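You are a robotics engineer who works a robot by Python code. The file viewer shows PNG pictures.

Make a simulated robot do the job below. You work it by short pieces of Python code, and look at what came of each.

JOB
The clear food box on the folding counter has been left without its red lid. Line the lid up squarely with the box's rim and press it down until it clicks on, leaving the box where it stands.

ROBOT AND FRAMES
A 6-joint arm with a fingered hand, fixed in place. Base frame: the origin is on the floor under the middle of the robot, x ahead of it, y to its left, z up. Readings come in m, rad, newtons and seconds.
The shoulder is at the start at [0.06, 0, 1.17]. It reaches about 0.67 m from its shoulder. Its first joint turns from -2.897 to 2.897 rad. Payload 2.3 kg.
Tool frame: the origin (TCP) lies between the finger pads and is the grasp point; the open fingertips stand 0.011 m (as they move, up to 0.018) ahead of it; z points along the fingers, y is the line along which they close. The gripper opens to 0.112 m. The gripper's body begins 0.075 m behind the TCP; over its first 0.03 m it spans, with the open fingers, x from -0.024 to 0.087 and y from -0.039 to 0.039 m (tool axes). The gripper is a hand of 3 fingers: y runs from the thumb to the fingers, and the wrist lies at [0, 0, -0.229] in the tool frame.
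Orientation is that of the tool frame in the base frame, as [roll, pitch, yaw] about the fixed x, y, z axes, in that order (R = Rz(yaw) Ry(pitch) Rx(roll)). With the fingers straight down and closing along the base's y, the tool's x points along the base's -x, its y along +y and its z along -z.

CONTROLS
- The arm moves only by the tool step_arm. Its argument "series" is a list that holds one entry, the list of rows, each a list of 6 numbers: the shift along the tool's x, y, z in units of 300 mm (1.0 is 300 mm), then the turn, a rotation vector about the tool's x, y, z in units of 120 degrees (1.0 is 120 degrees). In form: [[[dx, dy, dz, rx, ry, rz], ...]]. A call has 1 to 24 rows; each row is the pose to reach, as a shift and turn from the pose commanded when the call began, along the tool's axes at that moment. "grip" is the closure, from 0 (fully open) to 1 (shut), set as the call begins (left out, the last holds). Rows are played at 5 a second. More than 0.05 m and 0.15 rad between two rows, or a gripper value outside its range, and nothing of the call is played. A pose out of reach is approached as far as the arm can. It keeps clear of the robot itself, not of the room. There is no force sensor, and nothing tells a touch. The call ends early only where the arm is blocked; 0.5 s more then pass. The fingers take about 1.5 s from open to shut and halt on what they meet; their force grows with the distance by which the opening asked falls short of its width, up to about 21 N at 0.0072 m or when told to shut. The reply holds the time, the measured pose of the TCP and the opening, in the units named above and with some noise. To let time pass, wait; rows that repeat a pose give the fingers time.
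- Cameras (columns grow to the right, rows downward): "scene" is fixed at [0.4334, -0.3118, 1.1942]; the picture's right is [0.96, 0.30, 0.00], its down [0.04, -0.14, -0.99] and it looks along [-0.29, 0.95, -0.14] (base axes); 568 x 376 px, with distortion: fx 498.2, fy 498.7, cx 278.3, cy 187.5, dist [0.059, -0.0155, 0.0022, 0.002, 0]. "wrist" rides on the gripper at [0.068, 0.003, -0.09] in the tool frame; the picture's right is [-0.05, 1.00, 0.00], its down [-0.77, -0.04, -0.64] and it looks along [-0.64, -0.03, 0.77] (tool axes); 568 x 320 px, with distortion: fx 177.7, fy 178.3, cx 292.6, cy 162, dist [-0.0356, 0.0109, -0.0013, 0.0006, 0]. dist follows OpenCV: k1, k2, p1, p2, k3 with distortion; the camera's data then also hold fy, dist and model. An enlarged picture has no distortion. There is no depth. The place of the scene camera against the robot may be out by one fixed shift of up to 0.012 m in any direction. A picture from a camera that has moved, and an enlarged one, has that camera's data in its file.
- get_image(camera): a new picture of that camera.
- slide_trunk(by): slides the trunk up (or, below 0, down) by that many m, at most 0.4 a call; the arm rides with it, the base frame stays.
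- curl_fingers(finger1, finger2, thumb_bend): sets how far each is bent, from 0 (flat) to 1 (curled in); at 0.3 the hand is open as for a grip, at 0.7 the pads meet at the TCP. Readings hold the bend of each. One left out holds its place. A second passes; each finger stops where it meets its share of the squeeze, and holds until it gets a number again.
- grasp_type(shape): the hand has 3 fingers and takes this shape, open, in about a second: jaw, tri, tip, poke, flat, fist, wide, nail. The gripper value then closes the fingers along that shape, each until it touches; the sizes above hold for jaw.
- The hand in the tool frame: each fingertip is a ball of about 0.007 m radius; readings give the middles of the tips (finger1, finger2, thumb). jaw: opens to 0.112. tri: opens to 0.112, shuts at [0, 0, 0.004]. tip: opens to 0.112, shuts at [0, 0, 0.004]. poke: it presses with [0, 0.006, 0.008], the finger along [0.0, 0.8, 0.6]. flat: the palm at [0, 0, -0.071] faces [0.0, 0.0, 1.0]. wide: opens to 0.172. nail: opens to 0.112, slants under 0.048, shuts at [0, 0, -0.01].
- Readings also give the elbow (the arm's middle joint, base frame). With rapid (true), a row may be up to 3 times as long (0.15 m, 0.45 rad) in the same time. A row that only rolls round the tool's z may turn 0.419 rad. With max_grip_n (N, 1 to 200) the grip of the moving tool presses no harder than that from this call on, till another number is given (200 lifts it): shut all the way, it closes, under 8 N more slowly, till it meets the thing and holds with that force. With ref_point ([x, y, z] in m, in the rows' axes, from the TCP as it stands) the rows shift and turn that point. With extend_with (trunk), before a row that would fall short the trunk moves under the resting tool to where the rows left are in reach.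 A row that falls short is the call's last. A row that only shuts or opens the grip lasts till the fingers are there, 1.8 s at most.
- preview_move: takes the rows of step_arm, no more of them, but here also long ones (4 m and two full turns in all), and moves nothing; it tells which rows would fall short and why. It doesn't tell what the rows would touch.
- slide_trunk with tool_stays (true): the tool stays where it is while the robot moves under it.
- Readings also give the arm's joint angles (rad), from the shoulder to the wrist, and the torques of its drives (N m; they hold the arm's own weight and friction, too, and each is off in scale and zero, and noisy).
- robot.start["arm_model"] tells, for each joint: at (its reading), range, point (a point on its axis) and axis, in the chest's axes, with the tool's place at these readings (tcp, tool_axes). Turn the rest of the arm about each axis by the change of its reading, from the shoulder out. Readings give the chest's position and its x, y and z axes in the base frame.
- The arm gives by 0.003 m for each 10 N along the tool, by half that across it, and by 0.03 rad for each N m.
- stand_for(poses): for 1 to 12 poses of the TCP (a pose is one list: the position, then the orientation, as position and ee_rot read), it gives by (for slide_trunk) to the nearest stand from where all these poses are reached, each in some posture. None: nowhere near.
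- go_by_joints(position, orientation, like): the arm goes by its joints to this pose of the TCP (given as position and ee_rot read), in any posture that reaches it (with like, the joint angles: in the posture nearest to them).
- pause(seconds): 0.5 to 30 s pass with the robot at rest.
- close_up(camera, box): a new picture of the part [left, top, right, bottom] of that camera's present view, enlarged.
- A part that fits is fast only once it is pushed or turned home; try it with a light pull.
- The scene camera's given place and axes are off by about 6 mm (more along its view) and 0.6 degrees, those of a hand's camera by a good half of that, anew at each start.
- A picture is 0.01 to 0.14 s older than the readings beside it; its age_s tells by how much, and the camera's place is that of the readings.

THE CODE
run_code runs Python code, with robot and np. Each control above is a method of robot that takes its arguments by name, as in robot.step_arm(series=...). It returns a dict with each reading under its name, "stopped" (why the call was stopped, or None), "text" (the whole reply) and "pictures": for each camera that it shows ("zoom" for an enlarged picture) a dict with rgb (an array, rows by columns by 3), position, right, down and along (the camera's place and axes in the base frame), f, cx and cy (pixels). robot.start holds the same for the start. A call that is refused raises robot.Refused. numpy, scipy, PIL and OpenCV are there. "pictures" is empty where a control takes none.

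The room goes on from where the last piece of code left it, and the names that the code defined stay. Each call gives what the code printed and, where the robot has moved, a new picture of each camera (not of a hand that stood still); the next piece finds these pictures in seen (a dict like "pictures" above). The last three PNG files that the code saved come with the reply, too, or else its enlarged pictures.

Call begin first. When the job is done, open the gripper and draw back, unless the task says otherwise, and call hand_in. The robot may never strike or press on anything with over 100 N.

Request:
begin()

```text
The code runs in /workdir/runs/start0.
clock: 0.0
position: [0.1248, 0.2633, 1.2206]
ee_rot: [3.141, -0.001, 3.14]
opening: 0.1124
shape: jaw
bend: [0.3, 0.3, 0.3]
fingertips: [[0.0093, 0.0624, 0.0053], [-0.0101, 0.062, 0.0054], [0.0, -0.0624, 0.0041]]
joint angles: [-1.325, 0.147, 0.0, 1.292, -0.717, 2.103, -0.965]
joint torques: [0.12, -3.79, 0.35, -2.33, 0.01, 0.02, -0.04]
elbow: [0.0774, 0.0625, 1.3913]
trunk travel left (down, up): [-0.525, 0.065]
chest position: [-0.0007, 0.0022, 1.1687]
chest axes: [[1.0, 0.0, 0.0011], [0.0, 1.0, -0.0019], [-0.0011, 0.0019, 1.0]]
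at 0 s; pictures: scene, wrist
```

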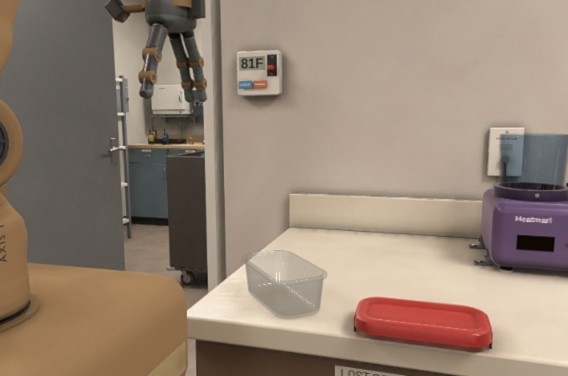

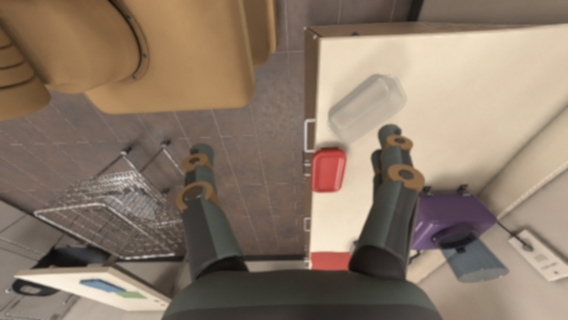

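```python
print(robot.start.keys())
for k,v in robot.start.items():
    if k not in ('pictures','text'): print(k, v)
for c,p in robot.start['pictures'].items():
    print(c, {k:v for k,v in p.items() if k!='rgb'})
r1=robot.close_up(camera='scene', box=[230,235,350,325])
r2=robot.close_up(camera='scene', box=[340,270,510,376])
r3=robot.close_up(camera='wrist', box=[290,55,430,205])
for r in (r1,r2,r3):
    print(r['text'])
    print({k:(v if k!='rgb' else v.shape) for k,v in r['pictures']['zoom'].items()})
```

```text
dict_keys(['stopped', 'text', 'clock', 'position', 'ee_rot', 'opening', 'shape', 'bend', 'fingertips', 'joint angles', 'joint torques', 'elbow', 'trunk travel left (down, up)', 'chest position', 'chest axes', 'pictures', 'arm_model'])
stopped None
clock 0.0
position [0.1248, 0.2633, 1.2206]
ee_rot [3.141, -0.001, 3.14]
opening 0.1124
shape jaw
bend [0.3, 0.3, 0.3]
fingertips [[0.0093, 0.0624, 0.0053], [-0.0101, 0.062, 0.0054], [0.0, -0.0624, 0.0041]]
joint angles [-1.325, 0.147, 0.0, 1.292, -0.717, 2.103, -0.965]
joint torques [0.12, -3.79, 0.35, -2.33, 0.01, 0.02, -0.04]
elbow [0.0774, 0.0625, 1.3913]
trunk travel left (down, up) [-0.525, 0.065]
chest position [-0.0007, 0.0022, 1.1687]
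chest axes [[1.0, 0.0, 0.0011], [0.0, 1.0, -0.0019], [-0.0011, 0.0019, 1.0]]
arm_model {'at': [-1.32401, 0.14661, 0.0, 1.29242, -0.71803, 2.10277, -0.96517], 'range': [[-2.86234, 2.86234], [-1.46608, 2.05949], [0.0, 0.0], [0.03491, 2.56563], [-2.86234, 2.86234], [-2.86234, 2.86234], [-3.00197, 3.00197]], 'point': [[0.0611, -0.002, -0.1412], [0.0612, -0.0022, 0.0], [0.0638, 0.0074, 0.068], [0.0769, 0.0585, 0.2221], [0.0924, 0.1196, 0.2608], [0.1272, 0.2576, 0.2799], [0.1271, 0.2578, 0.2099]], 'axis': [[-0.0011, 0.0019, -1.0], [-0.9697, 0.2444, 0.0015], [0.0, 0.0, 0.0], [-0.9697, 0.2444, 0.0015], [0.2424, 0.961, 0.133], [-0.4934, 0.7137, -0.4971], [-0.0014, 0.0033, -1.0]], 'slides': [False, False, False, False, False, False, False], 'tcp': [0.1269, 0.2584, 0.0512], 'tool_axes': [[-1.0, 0.0003, 0.0014], [0.0003, 1.0, 0.0033], [-0.0014, 0.0033, -1.0]]}
scene {'position': array([ 0.4334, -0.3118,  1.1942]), 'right': array([0.9553, 0.2957, 0.    ]), 'down': array([ 0.0427, -0.1378, -0.9895]), 'along': array([-0.2926,  0.9453, -0.1443]), 'f': 498.2, 'cx': 278.3, 'cy': 187.5, 'fy': 498.7, 'dist': array([ 0.059 , -0.0155,  0.0022,  0.002 ,  0.    ]), 'model': 'radial', 'age_s': 0.036}
wrist {'position': array([0.0574, 0.2678, 1.3101]), 'right': array([0.0462, 0.9989, 0.001 ]), 'down': array([ 0.7698, -0.0362,  0.6374]), 'along': array([ 0.6366, -0.0287, -0.7706]), 'f': 177.7, 'cx': 292.6, 'cy': 162.0, 'fy': 178.3, 'dist': array([-0.0356,  0.0109, -0.0013,  0.0006,  0.    ]), 'model': 'radial', 'age_s': 0.043}
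4.22 times; it has an f, cx and cy of its own
{'position': array([ 0.4334, -0.3118,  1.1942]), 'right': array([0.9553, 0.2957, 0.    ]), 'down': array([ 0.0427, -0.1378, -0.9895]), 'along': array([-0.2926,  0.9453, -0.1443]), 'f': 2103.6, 'cx': 234.8, 'cy': -199.9, 'age_s': 0.036, 'rgb': (377, 568, 3)}
3.40 times; it has an f, cx and cy of its own
{'position': array([ 0.4334, -0.3118,  1.1942]), 'right': array([0.9553, 0.2957, 0.    ]), 'down': array([ 0.0427, -0.1378, -0.9895]), 'along': array([-0.2926,  0.9453, -0.1443]), 'f': 1694.4, 'cx': -207.2, 'cy': -265.0, 'age_s': 0.036, 'rgb': (377, 568, 3)}
2.09 times; it has an f, cx and cy of its own
{'position': array([0.0574, 0.2678, 1.3101]), 'right': array([0.0462, 0.9989, 0.001 ]), 'down': array([ 0.7698, -0.0362,  0.6374]), 'along': array([ 0.6366, -0.0287, -0.7706]), 'f': 371.4, 'cx': 140.0, 'cy': 227.3, 'age_s': 0.043, 'rgb': (319, 568, 3)}
at 0 s; pictures: 002_zoom.png, 003_zoom.png, 004_zoom.png
```

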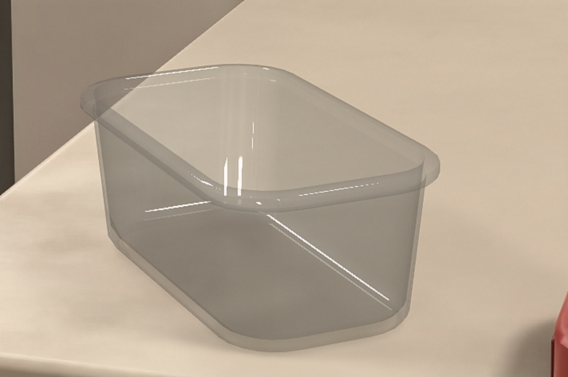

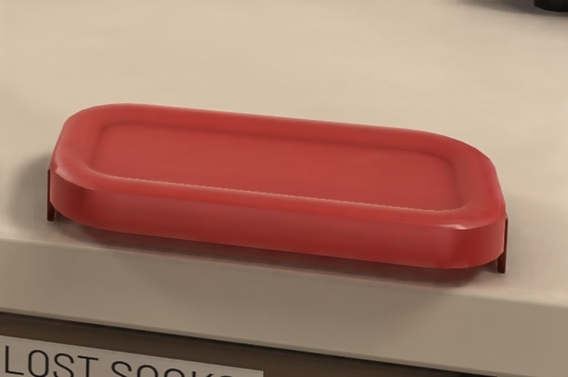

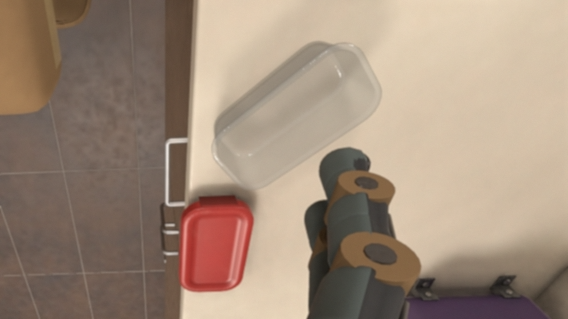

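```python
import cv2, numpy as np
from scipy.spatial.transform import Rotation as Rot
from PIL import Image
np.set_printoptions(precision=4, suppress=True)
def ray(p,u,v):
    fx=p['f']; fy=p.get('fy',fx)
    if 'dist' in p:
        K=np.array([[fx,0,p['cx']],[0,fy,p['cy']],[0,0,1]])
        x,y=cv2.undistortPointsIter(np.array([[[u,v]]],float),K,np.array(p['dist'],float),None,None,(3,50,1e-9))[0,0]
    else:
        x=(u-p['cx'])/fx; y=(v-p['cy'])/fy
    d=np.array(p['right'])*x+np.array(p['down'])*y+np.array(p['along'])
    return np.array(p['position'],float), d/np.linalg.norm(d)
def proj(p,X):
    X=np.atleast_2d(X)-np.array(p['position'])
    c=np.stack([X@np.array(p['right']),X@np.array(p['down']),X@np.array(p['along'])],1)
    fx=p['f']; fy=p.get('fy',fx)
    x=c[:,0]/c[:,2]; y=c[:,1]/c[:,2]
    if 'dist' in p:
        k1,k2,p1,p2,k3=p['dist']; r2=x*x+y*y; f=1+k1*r2+k2*r2**2+k3*r2**3
        x,y=x*f+2*p1*x*y+p2*(r2+2*x*x), y*f+p1*(r2+2*y*y)+2*p2*x*y
    return np.stack([fx*x+p['cx'],fy*y+p['cy']],1)
def tri(obs):
    A=np.zeros((3,3));b=np.zeros(3);rs=[]
    for p,u,v in obs:
        o,d=ray(p,u,v);M=np.eye(3)-np.outer(d,d);A+=M;b+=M@o;rs.append((o,M))
    X=np.linalg.solve(A,b)
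    return X,[round(float(np.linalg.norm(M@(X-o))),4) for o,M in rs]
def onz(p,u,v,z):
    o,d=ray(p,u,v);return o+d*(z-o[2])/d[2]
zb=r1['pictures']['zoom']; zl=r2['pictures']['zoom']; zw=r3['pictures']['zoom']
S0=robot.start['pictures']['scene']; W0=robot.start['pictures']['wrist']
print('lid',tri([(zl,277,165),(zw,216,247)]))
print('box',tri([(zb,260,135),(zw,297,116)]))
print('counter corner',tri([(S0,188,313),(W0,319,38)]))
for z in (0.88,0.9,0.92):
    print(z,[onz(zl,u,v,z) for u,v in [(50,220),(502,272)]], onz(S0,188,313,z))
```

```text
lid (array([0.4244, 0.3612, 0.923 ]), [0.0046, 0.0046])
box (array([0.216 , 0.418 , 0.9555]), [0.0016, 0.0016])
counter corner (array([0.0947, 0.3188, 0.9046]), [0.0042, 0.0042])
0.88 [array([0.3339, 0.3869, 0.88  ]), array([0.5163, 0.3918, 0.88  ])] [0.069  0.3761 0.88  ]
0.9 [array([0.3402, 0.3424, 0.9   ]), array([0.511, 0.347, 0.9  ])] [0.0922 0.3323 0.9   ]
0.92 [array([0.3466, 0.298 , 0.92  ]), array([0.5057, 0.3022, 0.92  ])] [0.1154 0.2885 0.92  ]
at 0 s; pictures: none, as the robot has not moved
```

```python
def Rm(e): return Rot.from_euler('xyz',e).as_matrix()
def Rdown(yaw_deg=0): # yaw 0: tool x = -base x, y = +base y
    return Rot.from_euler('z',yaw_deg,degrees=True).as_matrix()@np.diag([-1.,1,-1])
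cmd={'p':np.array(robot.start['position']),'R':Rm(robot.start['ee_rot'])}
last=robot.start
def rows_to(p,R,step=0.03,rstep=0.12,minrows=1,hold=0):
    dp=cmd['R'].T@(np.array(p)-cmd['p']); rv=Rot.from_matrix(cmd['R'].T@R).as_rotvec()
    n=max(minrows,int(np.ceil(np.linalg.norm(dp)/step)),int(np.ceil(np.linalg.norm(rv)/rstep)))
    rows=[list(np.r_[dp*(i/n)/0.3, rv*(i/n)/np.deg2rad(120)]) for i in range(1,n+1)]
    return rows+[rows[-1]]*hold
def show(r):
    R=Rm(r['ee_rot'])
    print('t',r['clock'],'pos',r['position'],'rot',r['ee_rot'],'open',r['opening'],'stopped',r['stopped'])
    print('   err',np.array(r['position'])-cmd['p'],'rot err deg',np.rad2deg(Rot.from_matrix(R@cmd['R'].T).as_rotvec()),'q',r['joint angles'],'tau',r['joint torques'])
def move(p,R=None,step=0.03,rstep=0.12,hold=0,quiet=False,**kw):
    global last
    if R is None: R=cmd['R']
    rows=rows_to(p,R,step,rstep,hold=hold)
    if len(rows)>24:
        pm=(cmd['p']+np.array(p))/2; Rmid=cmd['R']@Rot.from_rotvec(Rot.from_matrix(cmd['R'].T@R).as_rotvec()/2).as_matrix()
        r=move(pm,Rmid,step,rstep,0,True,**kw)
        if r['stopped']: return r
        return move(p,R,step,rstep,hold,quiet,**kw)
    r=robot.step_arm(series=[[[float(x) for x in row] for row in rows]],**kw)
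    cmd['p']=np.array(p,float);cmd['R']=R;last=r
    if r['stopped']:
        print('STOPPED',r['text'])
    if not quiet: show(r)
    return r
def preview(p,R):
    rows=rows_to(p,R,0.05,0.15)
    r=robot.preview_move(series=[[[float(x) for x in row] for row in rows]]);print(r['text'])
preview([0.36,0.36,1.10],Rdown(0))
print(robot.stand_for(poses=[[0.424,0.36,0.915,np.pi,0,np.pi],[0.216,0.418,0.96,np.pi,0,np.pi-0.9],[0.216,0.418,1.1,np.pi,0,np.pi-0.9]])['text'])
```

```text
would fall short: row 5, 6 (row 5: the arm is stretched; short by 0.043 m and 0.0 rad; no clear posture reaches the last pose from here; it does with the tool turned by [0.524, 0.0, 0.0] rad about the base axes; with extend_with the robot looks for a place from which the rows are in reach)
fingertips at the last pose, as now bent (base frame): [[0.351, 0.421, 1.095], [0.371, 0.421, 1.095], [0.361, 0.296, 1.096]]
by: None
at 0 s; pictures: scene, wrist
```

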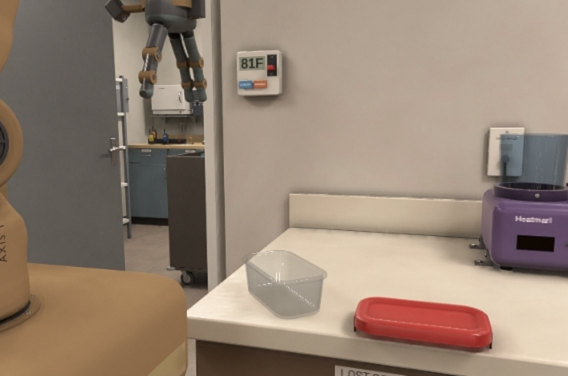

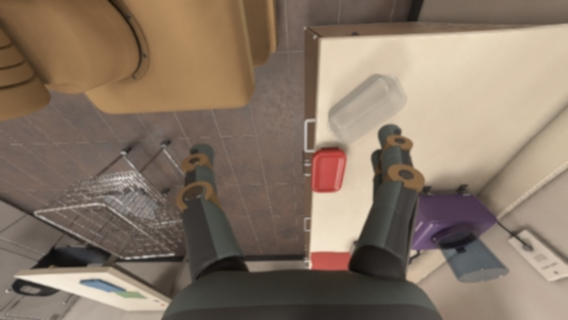

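```python
from scipy.optimize import least_squares
am=robot.start['arm_model']
q0=np.array(am['at']);PT=np.array(am['point']);AX=np.array(am['axis']);RG=np.array(am['range'])
T0=np.array(am['tcp']);RT0=np.array(am['tool_axes']).T
act=[0,1,3,4,5,6]
chest0=np.array(robot.start['chest position']); CA=np.array(robot.start['chest axes']).T
def fk(q,chest=chest0,full=False):
    R=np.eye(3);t=np.zeros(3);pts=[];axs=[]
    for i in act:
        a=AX[i]/np.linalg.norm(AX[i])
        pts.append(chest+CA@(R@PT[i]+t));axs.append(CA@R@a)
        Ri=Rot.from_rotvec(a*(q[i]-q0[i])).as_matrix()
        t=t+R@(PT[i]-Ri@PT[i]);R=R@Ri
    p=chest+CA@(R@T0+t);Rt=CA@R@RT0
    if full: return p,Rt,np.array(pts),np.array(axs)
    return p,Rt
def ik(p,R,qi,chest=chest0):
    def f(x):
        q=np.zeros(7);q[act]=x;pp,RR=fk(q,chest)
        return np.r_[pp-p,0.2*Rot.from_matrix(RR@R.T).as_rotvec()]
    s=least_squares(f,np.clip(np.array(qi)[act],RG[act,0]+1e-4,RG[act,1]-1e-4),bounds=(RG[act,0],RG[act,1]),max_nfev=60)
    q=np.zeros(7);q[act]=s.x
    return q,np.linalg.norm(s.fun)
def allik(p,R,chest=chest0,n=14):
    rng=np.random.default_rng(0);out=[]
    for k in range(n):
        qi=q0 if k==0 else np.r_[-np.arctan2(p[1],p[0]-.06),0.8,0,1.0,rng.uniform(-2.8,2.8,3)]
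        q,e=ik(p,R,qi,chest)
        if e<1e-3 and not any(np.abs(q-o).max()<0.05 for o in out): out.append(q)
    return out
def Rt(head,tilt,flip):
    # fingers lean toward heading `head` by `tilt`; flip: camera on upper side
    R=Rot.from_euler('z',head,degrees=True).as_matrix()@Rot.from_euler('y',-tilt,degrees=True).as_matrix()@np.diag([-1.,1,-1])
    return R@np.diag([-1.,-1,1]) if flip else R
print(fk(q0))
print(Rt(0,40,True))
import time;t=time.time()
for dz in (0,-0.1):
  ch=chest0+[0,0,dz]
  for tilt in (20,30,40,50):
    for name,p,h in (('lid',[0.424,0.36,0.915],2),('box',[0.216,0.418,0.96],128)):
        print(dz,tilt,name,[np.round(q[act],2).tolist() for q in allik(np.array(p),Rt(h,tilt,True),ch,8)])
print(time.time()-t)
```

```text
(array([0.1261, 0.2607, 1.2195]), array([[-1.    ,  0.0003, -0.0003],
       [ 0.0003,  1.    ,  0.0014],
       [ 0.0003,  0.0014, -1.    ]]))
[[ 0.766   0.      0.6428]
 [ 0.     -1.      0.    ]
 [ 0.6428  0.     -0.766 ]]
0 20 lid []
0 20 box [[-1.05, 1.05, 1.06, 0.11, 1.1, -0.13], [-1.05, 1.05, 1.06, -2.44, -1.1, -2.68]]
0 30 lid [[-0.96, 1.41, 0.6, -0.82, 1.02, 2.52], [-0.96, 1.41, 0.61, 2.86, -1.02, -0.07]]
0 30 box [[-0.97, 1.03, 1.19, 0.4, 1.02, -0.4], [-0.97, 1.03, 1.19, -2.2, -1.02, -2.99]]
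0 40 lid [[-1.02, 1.33, 0.89, -1.16, 0.85, 3.0], [-1.02, 1.33, 0.89, 2.43, -0.85, 0.3]]
0 40 box [[-0.89, 1.05, 1.26, 0.65, 1.05, -0.69], [-0.89, 1.05, 1.27, -1.92, -1.04, 3.0]]
0 50 lid [[-1.08, 1.35, 1.0, 2.08, -0.89, 0.7], [-1.08, 1.35, 1.0, -1.53, 0.89, -2.91]]
0 50 box [[-0.82, 1.12, 1.28, 0.82, 1.16, -0.95], [-0.82, 1.12, 1.28, -1.69, -1.16, 2.82]]
-0.1 20 lid []
-0.1 20 box [[-1.05, 0.9, 0.88, -0.09, 1.48, -0.13], [-1.05, 0.9, 0.88, -2.37, -1.48, -2.41]]
-0.1 30 lid [[-0.96, 1.17, 0.63, -0.82, 1.25, 2.33]]
-0.1 30 box [[-0.97, 0.83, 1.08, 0.19, 1.32, -0.29], [-0.97, 0.83, 1.08, -2.21, -1.32, -2.69]]
-0.1 40 lid [[-1.02, 1.05, 0.98, -1.06, 1.0, 2.75], [-1.02, 1.05, 0.98, 2.62, -1.0, 0.14]]
-0.1 40 box [[-0.89, 0.82, 1.22, 0.44, 1.27, -0.51], [-0.89, 0.82, 1.22, -2.0, -1.27, -2.94]]
-0.1 50 lid [[-1.08, 1.03, 1.16, 2.25, -0.95, 0.51]]
-0.1 50 box [[-0.82, 0.85, 1.31, 0.65, 1.3, -0.75]]
4.980721950531006
at 0 s; pictures: none, as the robot has not moved
```

```python
def path_check(p,R,n=8,qi=None,chest=None):
    q=np.array(last['joint angles']) if qi is None else qi
    ch=np.array(last['chest position']) if chest is None else chest
    rv=Rot.from_matrix(cmd['R'].T@R).as_rotvec()
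    for i in range(1,n+1):
        pp=cmd['p']+(np.array(p)-cmd['p'])*i/n;RR=cmd['R']@Rot.from_rotvec(rv*i/n).as_matrix()
        q,e=ik(pp,RR,q,ch);print(i,np.round(q[act],2),round(e,4))
views=[]
def snap(camera,box,tag):
    r=robot.close_up(camera=camera,box=[int(b) for b in box]);z=r['pictures']['zoom'];z['tag']=tag;z['cam']=camera
    z['tcp']=np.array(last['position']);z['R']=Rm(last['ee_rot']);z['cmdp']=cmd['p'].copy();z['cmdR']=cmd['R'].copy();z['q']=np.array(last['joint angles'])
    views.append(z);return z
def snap_at(camera,X,halfw,tag):
    p=robot.get_image(camera=camera)['pictures'][camera]
    u,v=proj(p,X)[0];H,W=p['rgb'].shape[:2];hh=halfw*H/W
    u=np.clip(u,halfw,W-halfw);v=np.clip(v,hh,H-hh)
    return snap(camera,[u-halfw,v-hh,u+halfw,v+hh],tag)
preview([0.17,0.36,1.10],Rdown(0))
r=move([0.17,0.36,1.10],Rdown(0),hold=2)
a=snap_at('wrist',[0.216,0.418,0.94],100,'box0')
b=snap_at('wrist',[0.424,0.36,0.92],60,'lid0')
```

```text
every row is in reach
fingertips at the last pose, as now bent (base frame): [[0.161, 0.42, 1.095], [0.181, 0.42, 1.095], [0.171, 0.295, 1.096]]
t 2.4 pos [0.1714, 0.3599, 1.0979] rot [-3.141, 0.001, 3.14] open 0.1124 stopped None
   err [ 0.0014 -0.0001 -0.0021] rot err deg [-0.034  -0.0573 -0.0913] q [-1.269, 0.635, 0.0, 1.114, -0.503, 1.665, -0.805] tau [0.37, -5.76, 0.23, -2.26, 0.03, 0.03, -0.05]
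at 2 s; pictures: scene, wrist, 011_zoom.png, 013_zoom.png
```

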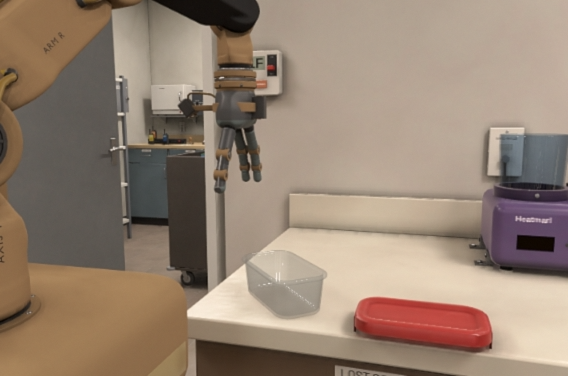

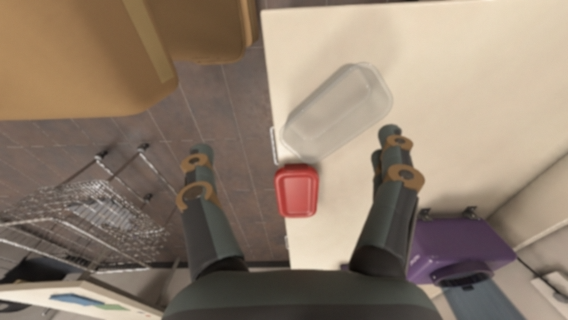

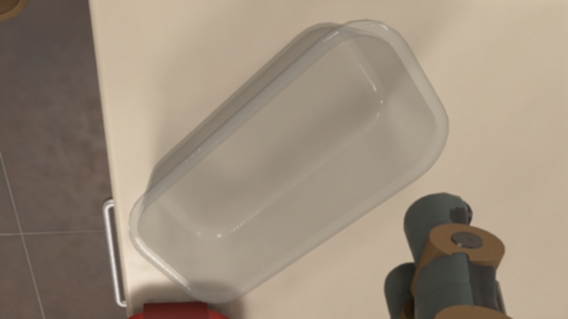

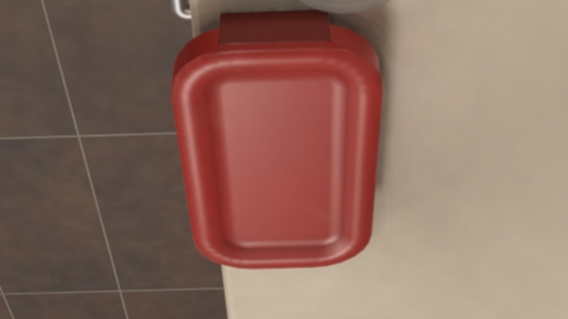

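```python
path_check([0.216,0.418,1.05],Rt(128,28,True),4)
preview([0.216,0.418,1.05],Rt(128,28,True))
r=move([0.216,0.418,1.05],Rt(128,28,True),hold=2)
a=snap_at('wrist',[0.216,0.418,0.955],170,'box1')
```

```text
1 [-1.19  0.72  1.02 -0.37  1.65 -0.68] 0.0
2 [-1.11  0.78  1.   -0.21  1.57 -0.54] 0.0
3 [-1.04  0.82  1.03 -0.03  1.45 -0.39] 0.0
4 [-0.98  0.85  1.08  0.16  1.3  -0.26] 0.0
every row is in reach
fingertips at the last pose, as now bent (base frame): [[0.259, 0.464, 1.05], [0.269, 0.45, 1.041], [0.165, 0.379, 1.046]]
t 4.7 pos [0.216, 0.4159, 1.0498] rot [-3.139, -0.488, 2.237] open 0.1124 stopped None
   err [ 0.     -0.0021 -0.0002] rot err deg [-0.1121  0.0788  0.2404] q [-0.972, 0.838, 0.0, 1.103, 0.166, 1.299, -0.278] tau [0.12, -6.58, 0.22, -2.25, 0.4, -0.01, -0.08]
at 5 s; pictures: scene, wrist, 018_zoom.png
```

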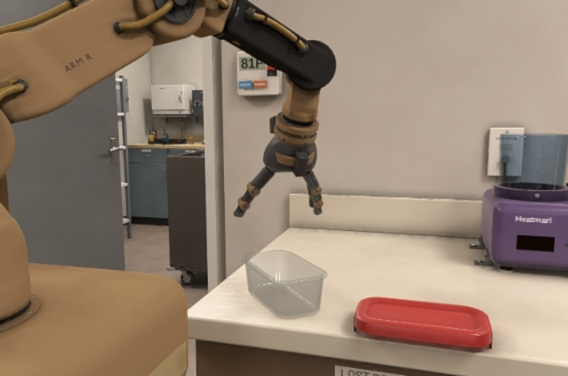

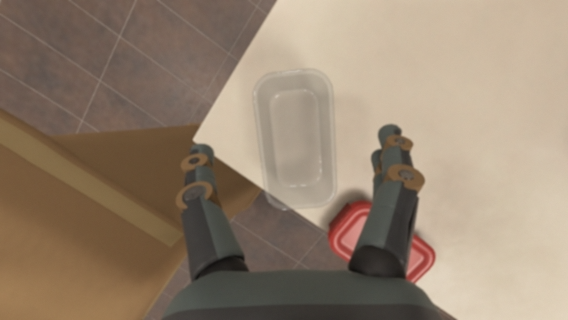

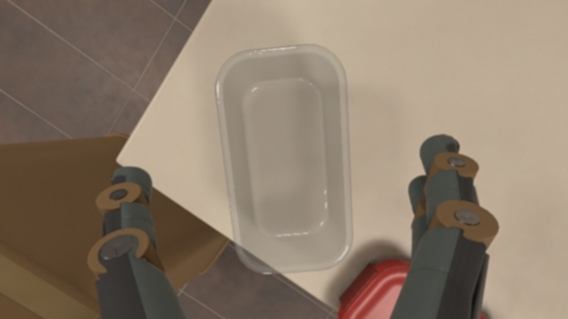

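```python
r=move([0.216,0.418,1.005],Rt(128,28,True),hold=3)
a=snap_at('wrist',[0.216,0.418,0.96],200,'box2')
ax=np.array([np.cos(np.deg2rad(128)),np.sin(np.deg2rad(128)),0])
b=snap_at('wrist',np.array([0.216,0.418,0.96])+0.045*ax,90,'box2far')
c=snap_at('wrist',np.array([0.216,0.418,0.96])-0.045*ax,90,'box2near')
```

```text
t 5.8 pos [0.2162, 0.4154, 1.0051] rot [-3.141, -0.488, 2.239] open 0.1124 stopped None
   err [ 0.0002 -0.0026  0.0001] rot err deg [-0.0497 -0.0009  0.3012] q [-0.972, 0.911, 0.0, 1.178, 0.262, 1.145, -0.318] tau [-0.01, -6.55, 0.27, -2.44, 0.27, 0.06, -0.01]
at 6 s; pictures: scene, wrist, 022_zoom.png, 024_zoom.png, 026_zoom.png
```

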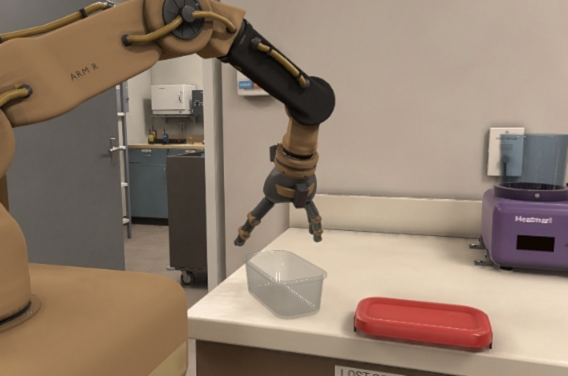

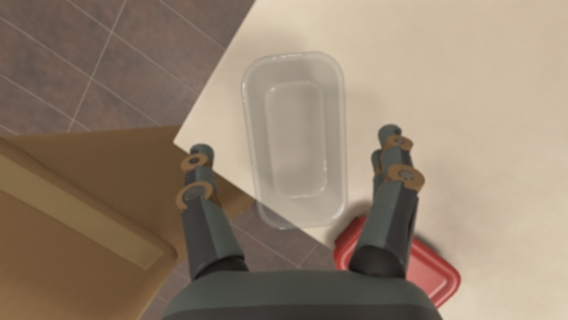

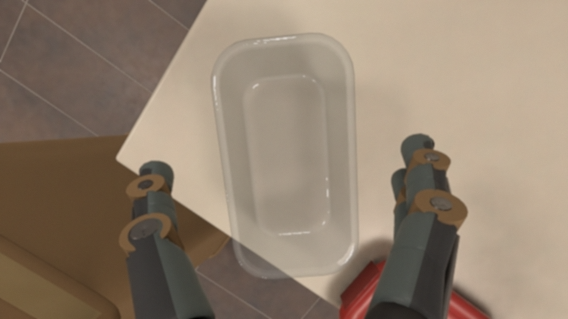

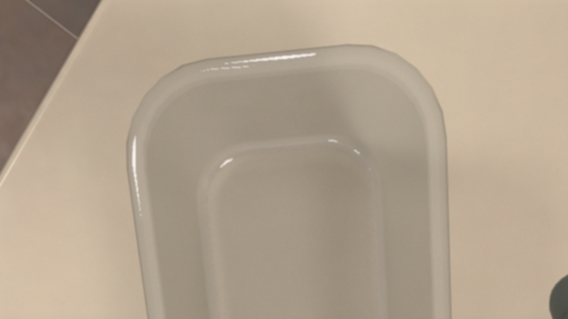

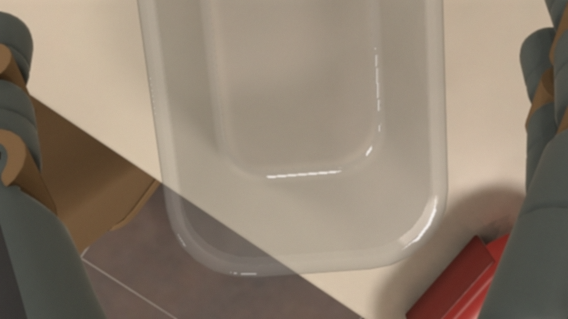

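```python
def path(poses,hold=0,dry=False,**kw):
    # poses: list of (p,R), each a row
    global last
    r=None
    for s in range(0,len(poses),22):
        ch=poses[s:s+22]
        rows=[[float(x) for x in np.r_[cmd['R'].T@(np.array(p)-cmd['p'])/0.3, Rot.from_matrix(cmd['R'].T@R).as_rotvec()/np.deg2rad(120)]] for p,R in ch]
        if s+22>=len(poses): rows+= [rows[-1]]*min(hold,2)
        if dry:
            print(robot.preview_move(series=[rows])['text']);return
        r=robot.step_arm(series=[rows],**kw);cmd['p']=np.array(ch[-1][0],float);cmd['R']=ch[-1][1];last=r
        if r['stopped']: print('STOPPED',r['text']);break
    show(r);return r
def swing(p0,h0,t0,p1,h1,t1,n):
    return [(np.array(p0)+(np.array(p1)-np.array(p0))*s,Rt(h0+(h1-h0)*s,t0+(t1-t0)*s,True)) for s in np.arange(1,n+1)/n]
def check(poses):
    q=np.array(last['joint angles']);ch=np.array(last['chest position'])
    for p,R in poses:
        q,e=ik(np.array(p),R,q,ch);print(np.round(q[act],2),round(e,4))
r=move([0.216,0.418,1.04])
P=swing([0.216,0.418,1.04],128,28,[0.41,0.355,1.02],2,35,20)
check(P)
path(P,dry=True)
```

```text
t 6.6 pos [0.2148, 0.4152, 1.0394] rot [3.139, -0.487, 2.24] open 0.1124 stopped None
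   err [-0.0012 -0.0028 -0.0006] rot err deg [ 0.0049 -0.1631  0.2729] q [-0.976, 0.845, 0.0, 1.133, 0.188, 1.257, -0.283] tau [0.27, -5.88, 0.19, -2.6, 0.45, 0.13, -0.09]
[-0.97  0.82  1.2   0.23  1.15 -0.18] 0.0
[-0.95  0.78  1.29  0.28  1.05 -0.09] 0.0
[-0.94  0.74  1.36  0.32  0.96 -0.  ] 0.0
[-0.93  0.72  1.42  0.36  0.87  0.1 ] 0.0
[-0.93  0.69  1.48  0.38  0.78  0.2 ] 0.0
[-0.92  0.67  1.52  0.4   0.69  0.32] 0.0
[-0.92  0.66  1.56  0.39  0.61  0.45] 0.0
[-0.93  0.65  1.59  0.36  0.53  0.61] 0.0
[-0.93  0.64  1.61  0.3   0.47  0.8 ] 0.0
[-0.94  0.64  1.62  0.19  0.41  1.03] 0.0
[-0.95  0.64  1.62  0.03  0.38  1.3 ] 0.0
[-0.96  0.65  1.61 -0.17  0.37  1.59] 0.0
[-0.97  0.67  1.59 -0.37  0.38  1.88] 0.0
[-0.98  0.69  1.56 -0.55  0.43  2.12] 0.0
[-0.99  0.72  1.51 -0.68  0.49  2.3 ] 0.0
[-1.    0.76  1.45 -0.77  0.57  2.44] 0.0
[-1.01  0.8   1.37 -0.83  0.67  2.53] 0.0
[-1.01  0.85  1.28 -0.88  0.77  2.6 ] 0.0
[-1.01  0.91  1.17 -0.91  0.89  2.63] 0.0
[-1.01  0.99  1.02 -0.94  1.03  2.64] 0.0
every row is in reach
fingertips at the last pose, as now bent (base frame): [[0.424, 0.292, 1.022], [0.408, 0.292, 1.01], [0.411, 0.418, 1.017]]
at 7 s; pictures: scene, wrist
```

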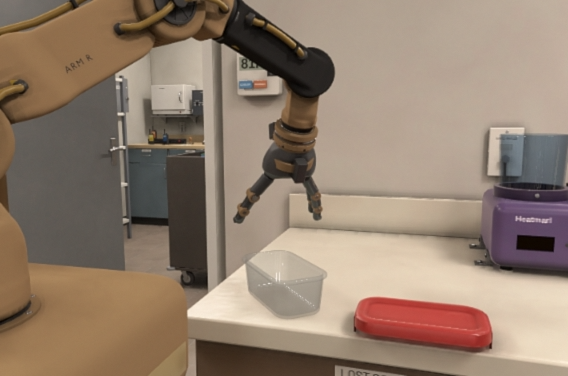

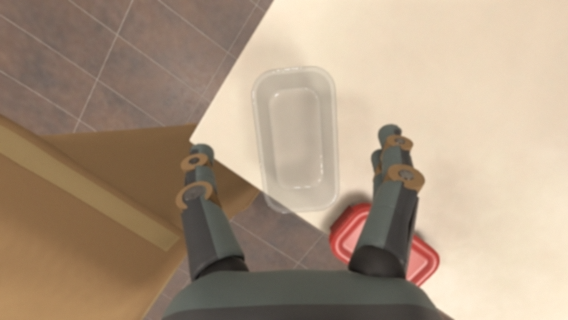

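```python
r=path(P[:8],hold=2)
robot.pause(seconds=0.5)
snap_at('wrist',[0.216,0.418,0.95],110,'box3')
r=path(P[8:],hold=2)
robot.pause(seconds=0.5)
snap_at('wrist',[0.216,0.418,0.95],70,'box4')
a=snap_at('wrist',[0.424,0.36,0.92],150,'lid1')
```

```text
t 8.8 pos [0.2941, 0.3914, 1.0333] rot [3.14, -0.537, 1.354] open 0.1124 stopped None
   err [ 0.0005 -0.0014  0.0013] rot err deg [-0.0483 -0.0697 -0.0682] q [-0.918, 0.634, 0.0, 1.6, 0.375, 0.532, 0.592] tau [-0.04, -5.91, 0.19, -2.25, 0.21, -0.22, -0.08]
t 12.2 pos [0.4116, 0.3536, 1.0191] rot [-3.139, -0.612, 0.036] open 0.1124 stopped None
   err [ 0.0016 -0.0014 -0.0009] rot err deg [ 0.1239 -0.0607  0.1479] q [-1.0, 0.983, 0.0, 1.035, -0.937, 1.007, 2.644] tau [0.16, -6.74, 0.32, -2.42, -0.45, -0.21, -0.03]
at 13 s; pictures: scene, wrist, 034_zoom.png, 038_zoom.png, 040_zoom.png
```

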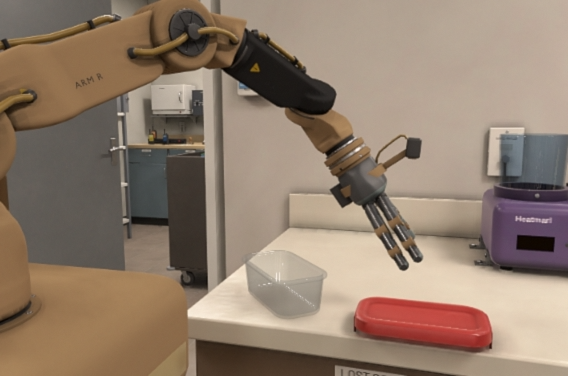

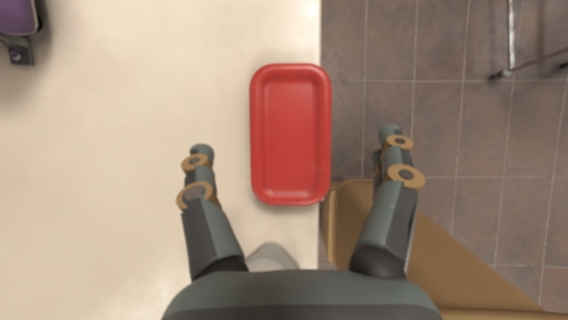

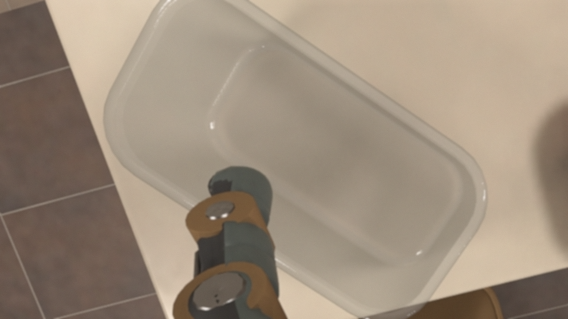

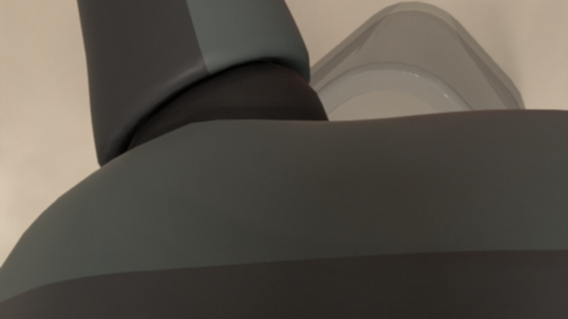

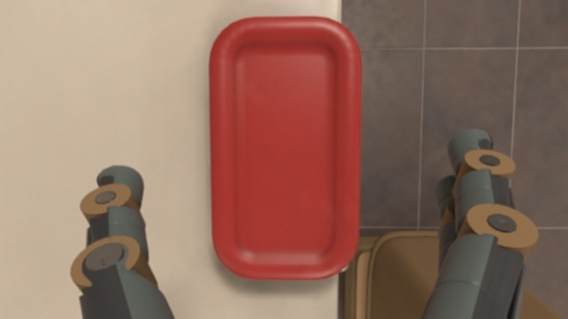

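```python
V={v['tag']:v for v in views}
def rrect(a,b,r,n=10):
    pts=[]
    for k,(sx,sy) in enumerate([(1,1),(-1,1),(-1,-1),(1,-1)]):
        t=np.linspace(0,np.pi/2,n)+k*np.pi/2
        pts.append(np.c_[sx*(a-r)+r*np.cos(t),sy*(b-r)+r*np.sin(t)])
    return np.vstack(pts)
def place(P2,z,c,yaw):
    R=Rot.from_euler('z',yaw).as_matrix()
    return np.c_[P2,np.full(len(P2),z)]@R.T+[c[0],c[1],0]
def redmask(rgb):
    f=rgb.astype(float);s=(f[...,0]-f[...,1])/(f[...,0]+f[...,1]+10)
    m=(s>0.27).astype(np.uint8)
    m=cv2.morphologyEx(m,cv2.MORPH_CLOSE,np.ones((3,3),np.uint8))
    n,l,st,_=cv2.connectedComponentsWithStats(m)
    k=1+np.argmax(st[1:,4]);return (l==k).astype(np.uint8)
def contour(m,stepn=4):
    c=max(cv2.findContours(m,cv2.RETR_EXTERNAL,cv2.CHAIN_APPROX_NONE)[0],key=len)[:,0].astype(float)
    H,W=m.shape;c=c[(c[:,0]>1)&(c[:,0]<W-2)&(c[:,1]>1)&(c[:,1]<H-2)]
    return c[::stepn]
from scipy.spatial import ConvexHull
def hulld(uv,pts):
    h=ConvexHull(uv);return (pts@h.equations[:,:2].T+h.equations[:,2]).max(1)
def lidpts(a,b,r,h,fil=0.004):
    L=[np.c_[rrect(a,b,r),np.full(40,-h)]]
    for t in (0,30,60,90):
        d=fil*(1-np.cos(np.deg2rad(t)));z=-fil+fil*np.sin(np.deg2rad(t))
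        L.append(np.c_[rrect(a-d,b-d,r-d),np.full(40,z)])
    return np.vstack(L)
lv=[V['lid0'],V['lid1'],zw,zl]
cs=[contour(redmask(v['rgb'])) for v in lv]
def res(x,use=(0,1,2,3)):
    X=lidpts(*x[4:8])@Rot.from_euler('z',x[3]).as_matrix().T+x[:3]
    out=[]
    for i in use:
        v=lv[i];sh=x[8:11] if i==3 else 0
        d=(hulld(proj(v,X+sh),cs[i])+0.5)/v['f']*np.linalg.norm(v['position']-x[:3])*1000
        out.append(d*(1 if i!=2 else 0.4))
    out.append(x[8:11]*200)
    return np.concatenate(out)
s=least_squares(res,[0.424,0.36,0.925,0,0.083,0.043,0.02,0.015,0,0,0],loss='cauchy',f_scale=0.5,x_scale=0.01)
print(s.x,np.rad2deg(s.x[3]),np.median(np.abs(s.fun)));lidfit=s.x
def overlay(v,Xs,hull=False,sc=1):
    im=cv2.resize(v['rgb'],None,fx=sc,fy=sc,interpolation=cv2.INTER_CUBIC).copy()
    for X in Xs:
        uv=proj(v,X)
        if hull: uv=uv[ConvexHull(uv).vertices]
        cv2.polylines(im,[np.int32(((uv+0.5)*sc-0.5)*16)],True,(0,255,0),1,cv2.LINE_AA,4)
    return im
x=s.x;X=lidpts(*x[4:8])@Rot.from_euler('z',x[3]).as_matrix().T+x[:3]
ims=[overlay(v,[X+(x[8:11] if i==3 else 0)],True) for i,v in enumerate(lv)]
Image.fromarray(np.vstack([np.hstack([ims[0],ims[1]]),np.hstack([ims[2],ims[3][30:349]])])).save('o.png')
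```

```text
[ 0.4297  0.3573  0.924   0.0169  0.0836  0.0485  0.0327  0.0196 -0.0042
 -0.0125  0.0118] 0.9702872340530505 0.5005794991054148
at 13 s; pictures: o.png
```

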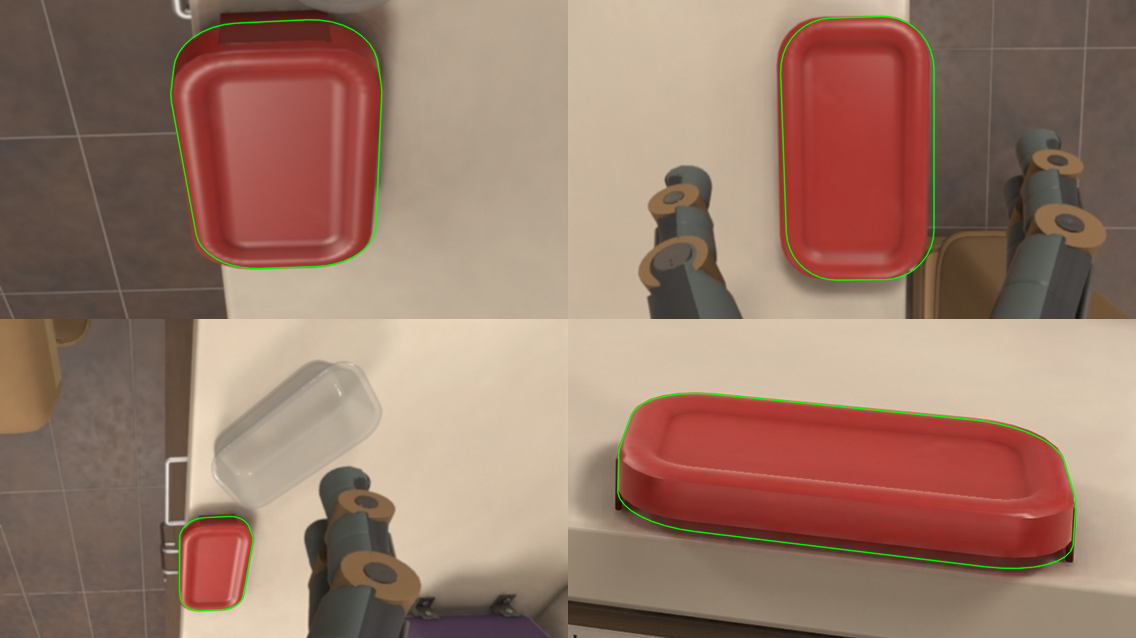

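```python
from scipy.ndimage import map_coordinates, gaussian_filter
def corr(v,he,sc=None,dp=None):
    w={k:v[k] for k in v if k!='rgb'}
    A=np.array([v['right'],v['down'],v['along']]).T
    U,_,Vt=np.linalg.svd(A);A=U@Vt
    e=he if v.get('cam','wrist')=='wrist' else sc
    pos=np.array(v['position'])+A@e[:3];A=A@Rot.from_rotvec(e[3:6]).as_matrix()
    if dp is not None:
        pos=pos+dp[:3];A=Rot.from_rotvec(dp[3:]).as_matrix()@A
    w['position']=pos;w['right'],w['down'],w['along']=A.T
    return w
zb['cam']='scene';zl['cam']='scene';zw['cam']='wrist';zb['tag']='sb';zl['tag']='sl';zw['tag']='zw'
def rimpts(a,b,r,h=0.003):
    return np.vstack([np.c_[rrect(a-0.001,b-0.001,r-0.001),np.full(40,0.0)],np.c_[rrect(a,b,r),np.full(40,-h/2)],np.c_[rrect(a-0.001,b-0.001,r-0.001),np.full(40,-h)]])
def world(L,x): return L@Rot.from_euler('z',x[3]).as_matrix().T+x[:3]
man={'box2':[(213,75),(225,47),(270,37),(320,33),(345,48),(354,75),(357,160),(359,235),(345,265),(300,276),(262,278),(238,262),(224,170)],
'box1':[(217,85),(235,53),(300,44),(335,55),(347,85),(353,230),(335,266),(265,274),(237,255)],
'box0':[(130,225),(365,20),(400,37),(445,110),(440,160),(330,238),(225,302),(140,255)],
'box3':[(105,120),(130,175),(300,280),(365,315),(420,305),(485,210),(470,160),(350,75),(130,45)],
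'sb':[(81,100),(240,64),(439,165),(260,211),(160,73),(360,115),(350,202)]}
V['sb']=zb;V['sl']=zl;V['zw']=zw
def res(x):
    X=world(rimpts(*x[4:7]),x);o=[]
    for t,p in man.items():
        w=corr(V[t],x[7:13],x[13:19]);o.append(hulld(proj(w,X),np.array(p,float))/w['f']*np.linalg.norm(w['position']-x[:3])*1000/0.7)
    o.append(x[7:13]/[.002,.002,.003,.005,.005,.005]);o.append(x[13:19]/[.006,.006,.01,.008,.008,.008])
    return np.concatenate(o)
s=least_squares(res,np.r_[0.216,0.418,0.96,np.deg2rad(128),0.078,0.04,0.02,np.zeros(12)],x_scale=0.01)
print(s.x,np.rad2deg(s.x[3]),np.std(s.fun));bx=s.x
ims=[]
for t in ['box0','box1','box3','box2far','box2near','sb']:
    w=corr(V[t],bx[7:13],bx[13:19]);w['rgb']=V[t]['rgb'];ims.append(overlay(w,[world(rimpts(*bx[4:7]),bx)],True)[:319])
Image.fromarray(np.vstack([np.hstack(ims[i:i+2]) for i in (0,2,4)])).save('o.png')
```

```text
[ 0.2231  0.418   0.9558  2.2894  0.0808  0.0446  0.0253  0.0019 -0.0013
 -0.001  -0.0007  0.0063  0.0009  0.0034  0.0012  0.0093 -0.0058  0.007
 -0.0004] 131.17234443033107 0.9442124752058926
at 13 s; pictures: o.png
```

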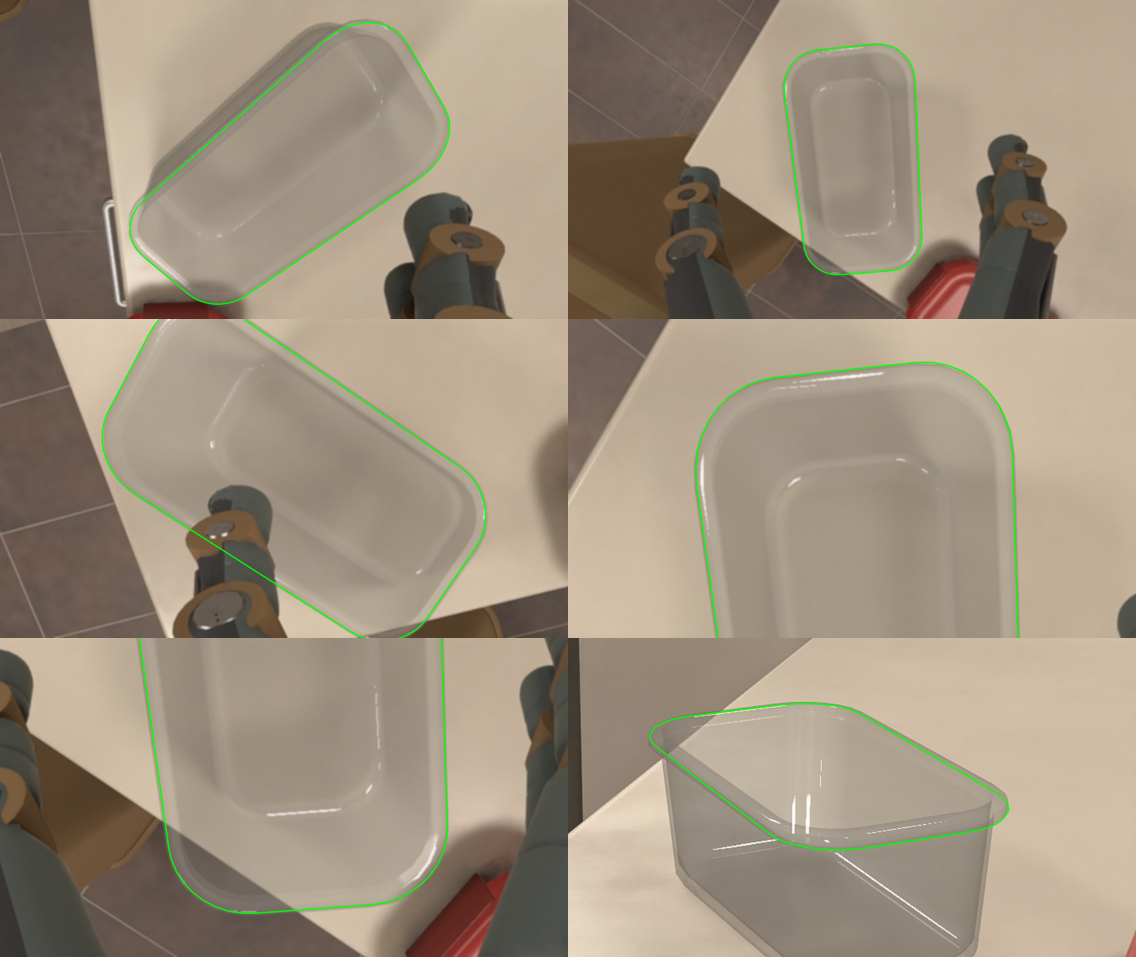

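```python
def edges(w,rgb,X,mode,rad=5,spacing=7,minstr=1.5):
    uv=proj(w,X);h=uv[ConvexHull(uv).vertices];h=np.vstack([h,h[:1]])
    L=np.r_[0,np.cumsum(np.linalg.norm(np.diff(h,axis=0),axis=1))];ss=np.arange(0,L[-1],spacing)
    f=lambda s:np.c_[np.interp(s%L[-1],L,h[:,0]),np.interp(s%L[-1],L,h[:,1])]
    p=f(ss);t=f(ss+2)-f(ss-2);t/=np.linalg.norm(t,axis=1)[:,None];n=np.c_[t[:,1],-t[:,0]]
    if np.mean(np.sum(n*(p-p.mean(0)),1))<0:n=-n
    F=rgb.astype(float)
    if mode=='red': G=(F[...,0]-F[...,1])/(F[...,0]+F[...,1]+20)*200
    else: G=-F[...,0]
    G=gaussian_filter(G,0.8);H,W=G.shape;out=[];ks=np.arange(-rad,rad+.01,0.25)
    for pi,ni,ti in zip(p,n,t):
        if not(rad+2<pi[0]<W-rad-3 and rad+2<pi[1]<H-rad-3):continue
        pr=np.mean([map_coordinates(G,(pi+ks[:,None]*ni+o*ti)[:,::-1].T,order=3,prefilter=False) for o in(-2,0,2)],0)
        g=-np.gradient(pr,0.25);k=np.argmax(g)
        if g[k]>minstr and 0<k<len(ks)-1: out.append(pi+ks[k]*ni)
    return np.array(out).reshape(-1,2)
BV=['box0','box1','box2','box2far','box2near','box3','sb'];LV=['lid0','lid1','zw','sl']
grp={'box0':0,'lid0':0,'box1':1,'box2':2,'box2far':2,'box2near':2,'box3':3,'lid1':4,'zw':5}
def unpack(x): return dict(box=x[0:7],lid=x[7:15],he=x[15:21],sc=x[21:27],dp=x[27:].reshape(-1,6))
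def vw(t,u): return corr(V[t],u['he'],u['sc'],u['dp'][grp[t]] if t in grp else None)
def getE(x,rad):
    u=unpack(x);E={}
    for t in BV: E['B',t]=edges(vw(t,u),V[t]['rgb'],world(rimpts(*u['box'][4:7],0.004),u['box']),'dark',rad)
    for t in LV: E['L',t]=edges(vw(t,u),V[t]['rgb'],world(lidpts(*u['lid'][4:8]),u['lid']),'red',rad+3,minstr=5)
    return E
def res(x):
    u=unpack(x);o=[];XB=world(rimpts(*u['box'][4:7],0.004),u['box']);XL=world(lidpts(*u['lid'][4:8]),u['lid'])
    for (k,t),p in E.items():
        w=vw(t,u);X=XB if k=='B' else XL
        d=hulld(proj(w,X),p)/w['f']*np.linalg.norm(w['position']-X.mean(0))*1000/0.3
        o.append(np.sign(d)*np.sqrt(np.log1p(d*d))*0.6)
    o.append(u['he']/[.002,.002,.003,.005,.005,.005]);o.append(u['sc']/[.006,.006,.01,.008,.008,.008]);o.append((u['dp']/[.0006,.0006,.0006,.002,.002,.002]).ravel())
    return np.concatenate(o)
xj=np.r_[bx[:7],lidfit[:4],0.085,0.048,0.028,0.015,bx[7:19],np.zeros(36)]
for rad in (5,4,3):
    E=getE(xj,rad);s=least_squares(res,xj,x_scale=0.01,max_nfev=25);xj=s.x
    u=unpack(xj);print({k:u[k] for k in u if k!='dp'},np.rad2deg([xj[3],xj[10]]),s.cost)
print(u['dp'])
ims=[]
for t in LV:
    w=vw(t,u);w['rgb']=V[t]['rgb'];ims.append(overlay(w,[world(lidpts(*u['lid'][4:8]),u['lid'])],True)[:319])
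for t in ['box0','sb']:
    w=vw(t,u);w['rgb']=V[t]['rgb'];ims.append(overlay(w,[world(rimpts(*u['box'][4:7],0.004),u['box'])],True)[:319])
Image.fromarray(np.vstack([np.hstack(ims[i:i+2]) for i in (0,2,4)])).save('o.png')
```

```text
{'box': array([0.2225, 0.4154, 0.9585, 2.2892, 0.0814, 0.0455, 0.0268]), 'lid': array([ 0.4287,  0.3593,  0.9266, -0.0012,  0.0841,  0.0485,  0.0295,
        0.0159]), 'he': array([ 0.0008,  0.0009, -0.0032, -0.001 ,  0.004 , -0.0014]), 'sc': array([ 0.0027,  0.0027,  0.0126, -0.0031,  0.008 ,  0.0075])} [131.1596  -0.0683] 75.50676578942762
{'box': array([0.2224, 0.4149, 0.9584, 2.292 , 0.0813, 0.0455, 0.0269]), 'lid': array([0.4285, 0.3594, 0.9264, 0.    , 0.084 , 0.0484, 0.0299, 0.0163]), 'he': array([ 0.0009,  0.0012, -0.0028, -0.0005,  0.0031, -0.0039]), 'sc': array([ 0.003 ,  0.0024,  0.0125, -0.0038,  0.0076,  0.0094])} [131.3197   0.0022] 60.10583993725202
{'box': array([0.2224, 0.4148, 0.9585, 2.2923, 0.0813, 0.0455, 0.0269]), 'lid': array([0.4284, 0.3594, 0.9265, 0.0005, 0.0839, 0.0484, 0.03  , 0.0164]), 'he': array([ 0.0009,  0.0013, -0.0027, -0.0004,  0.0032, -0.0044]), 'sc': array([ 0.0024,  0.0024,  0.0129, -0.0038,  0.0084,  0.009 ])} [131.3413   0.0303] 60.57543811293043
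[[ 0.0002  0.0003 -0.0004 -0.0007  0.001   0.0011]
 [ 0.0001 -0.0001  0.0004 -0.0004 -0.0005 -0.0003]
 [-0.0005 -0.0002  0.0002 -0.0006  0.0007  0.0006]
 [ 0.0006 -0.0004 -0.0001 -0.0015 -0.0016  0.0002]
 [-0.0001  0.0003 -0.      0.0007  0.0001 -0.0013]
 [-0.0002 -0.0001  0.     -0.0002  0.0008  0.0002]]
at 13 s; pictures: o.png
```

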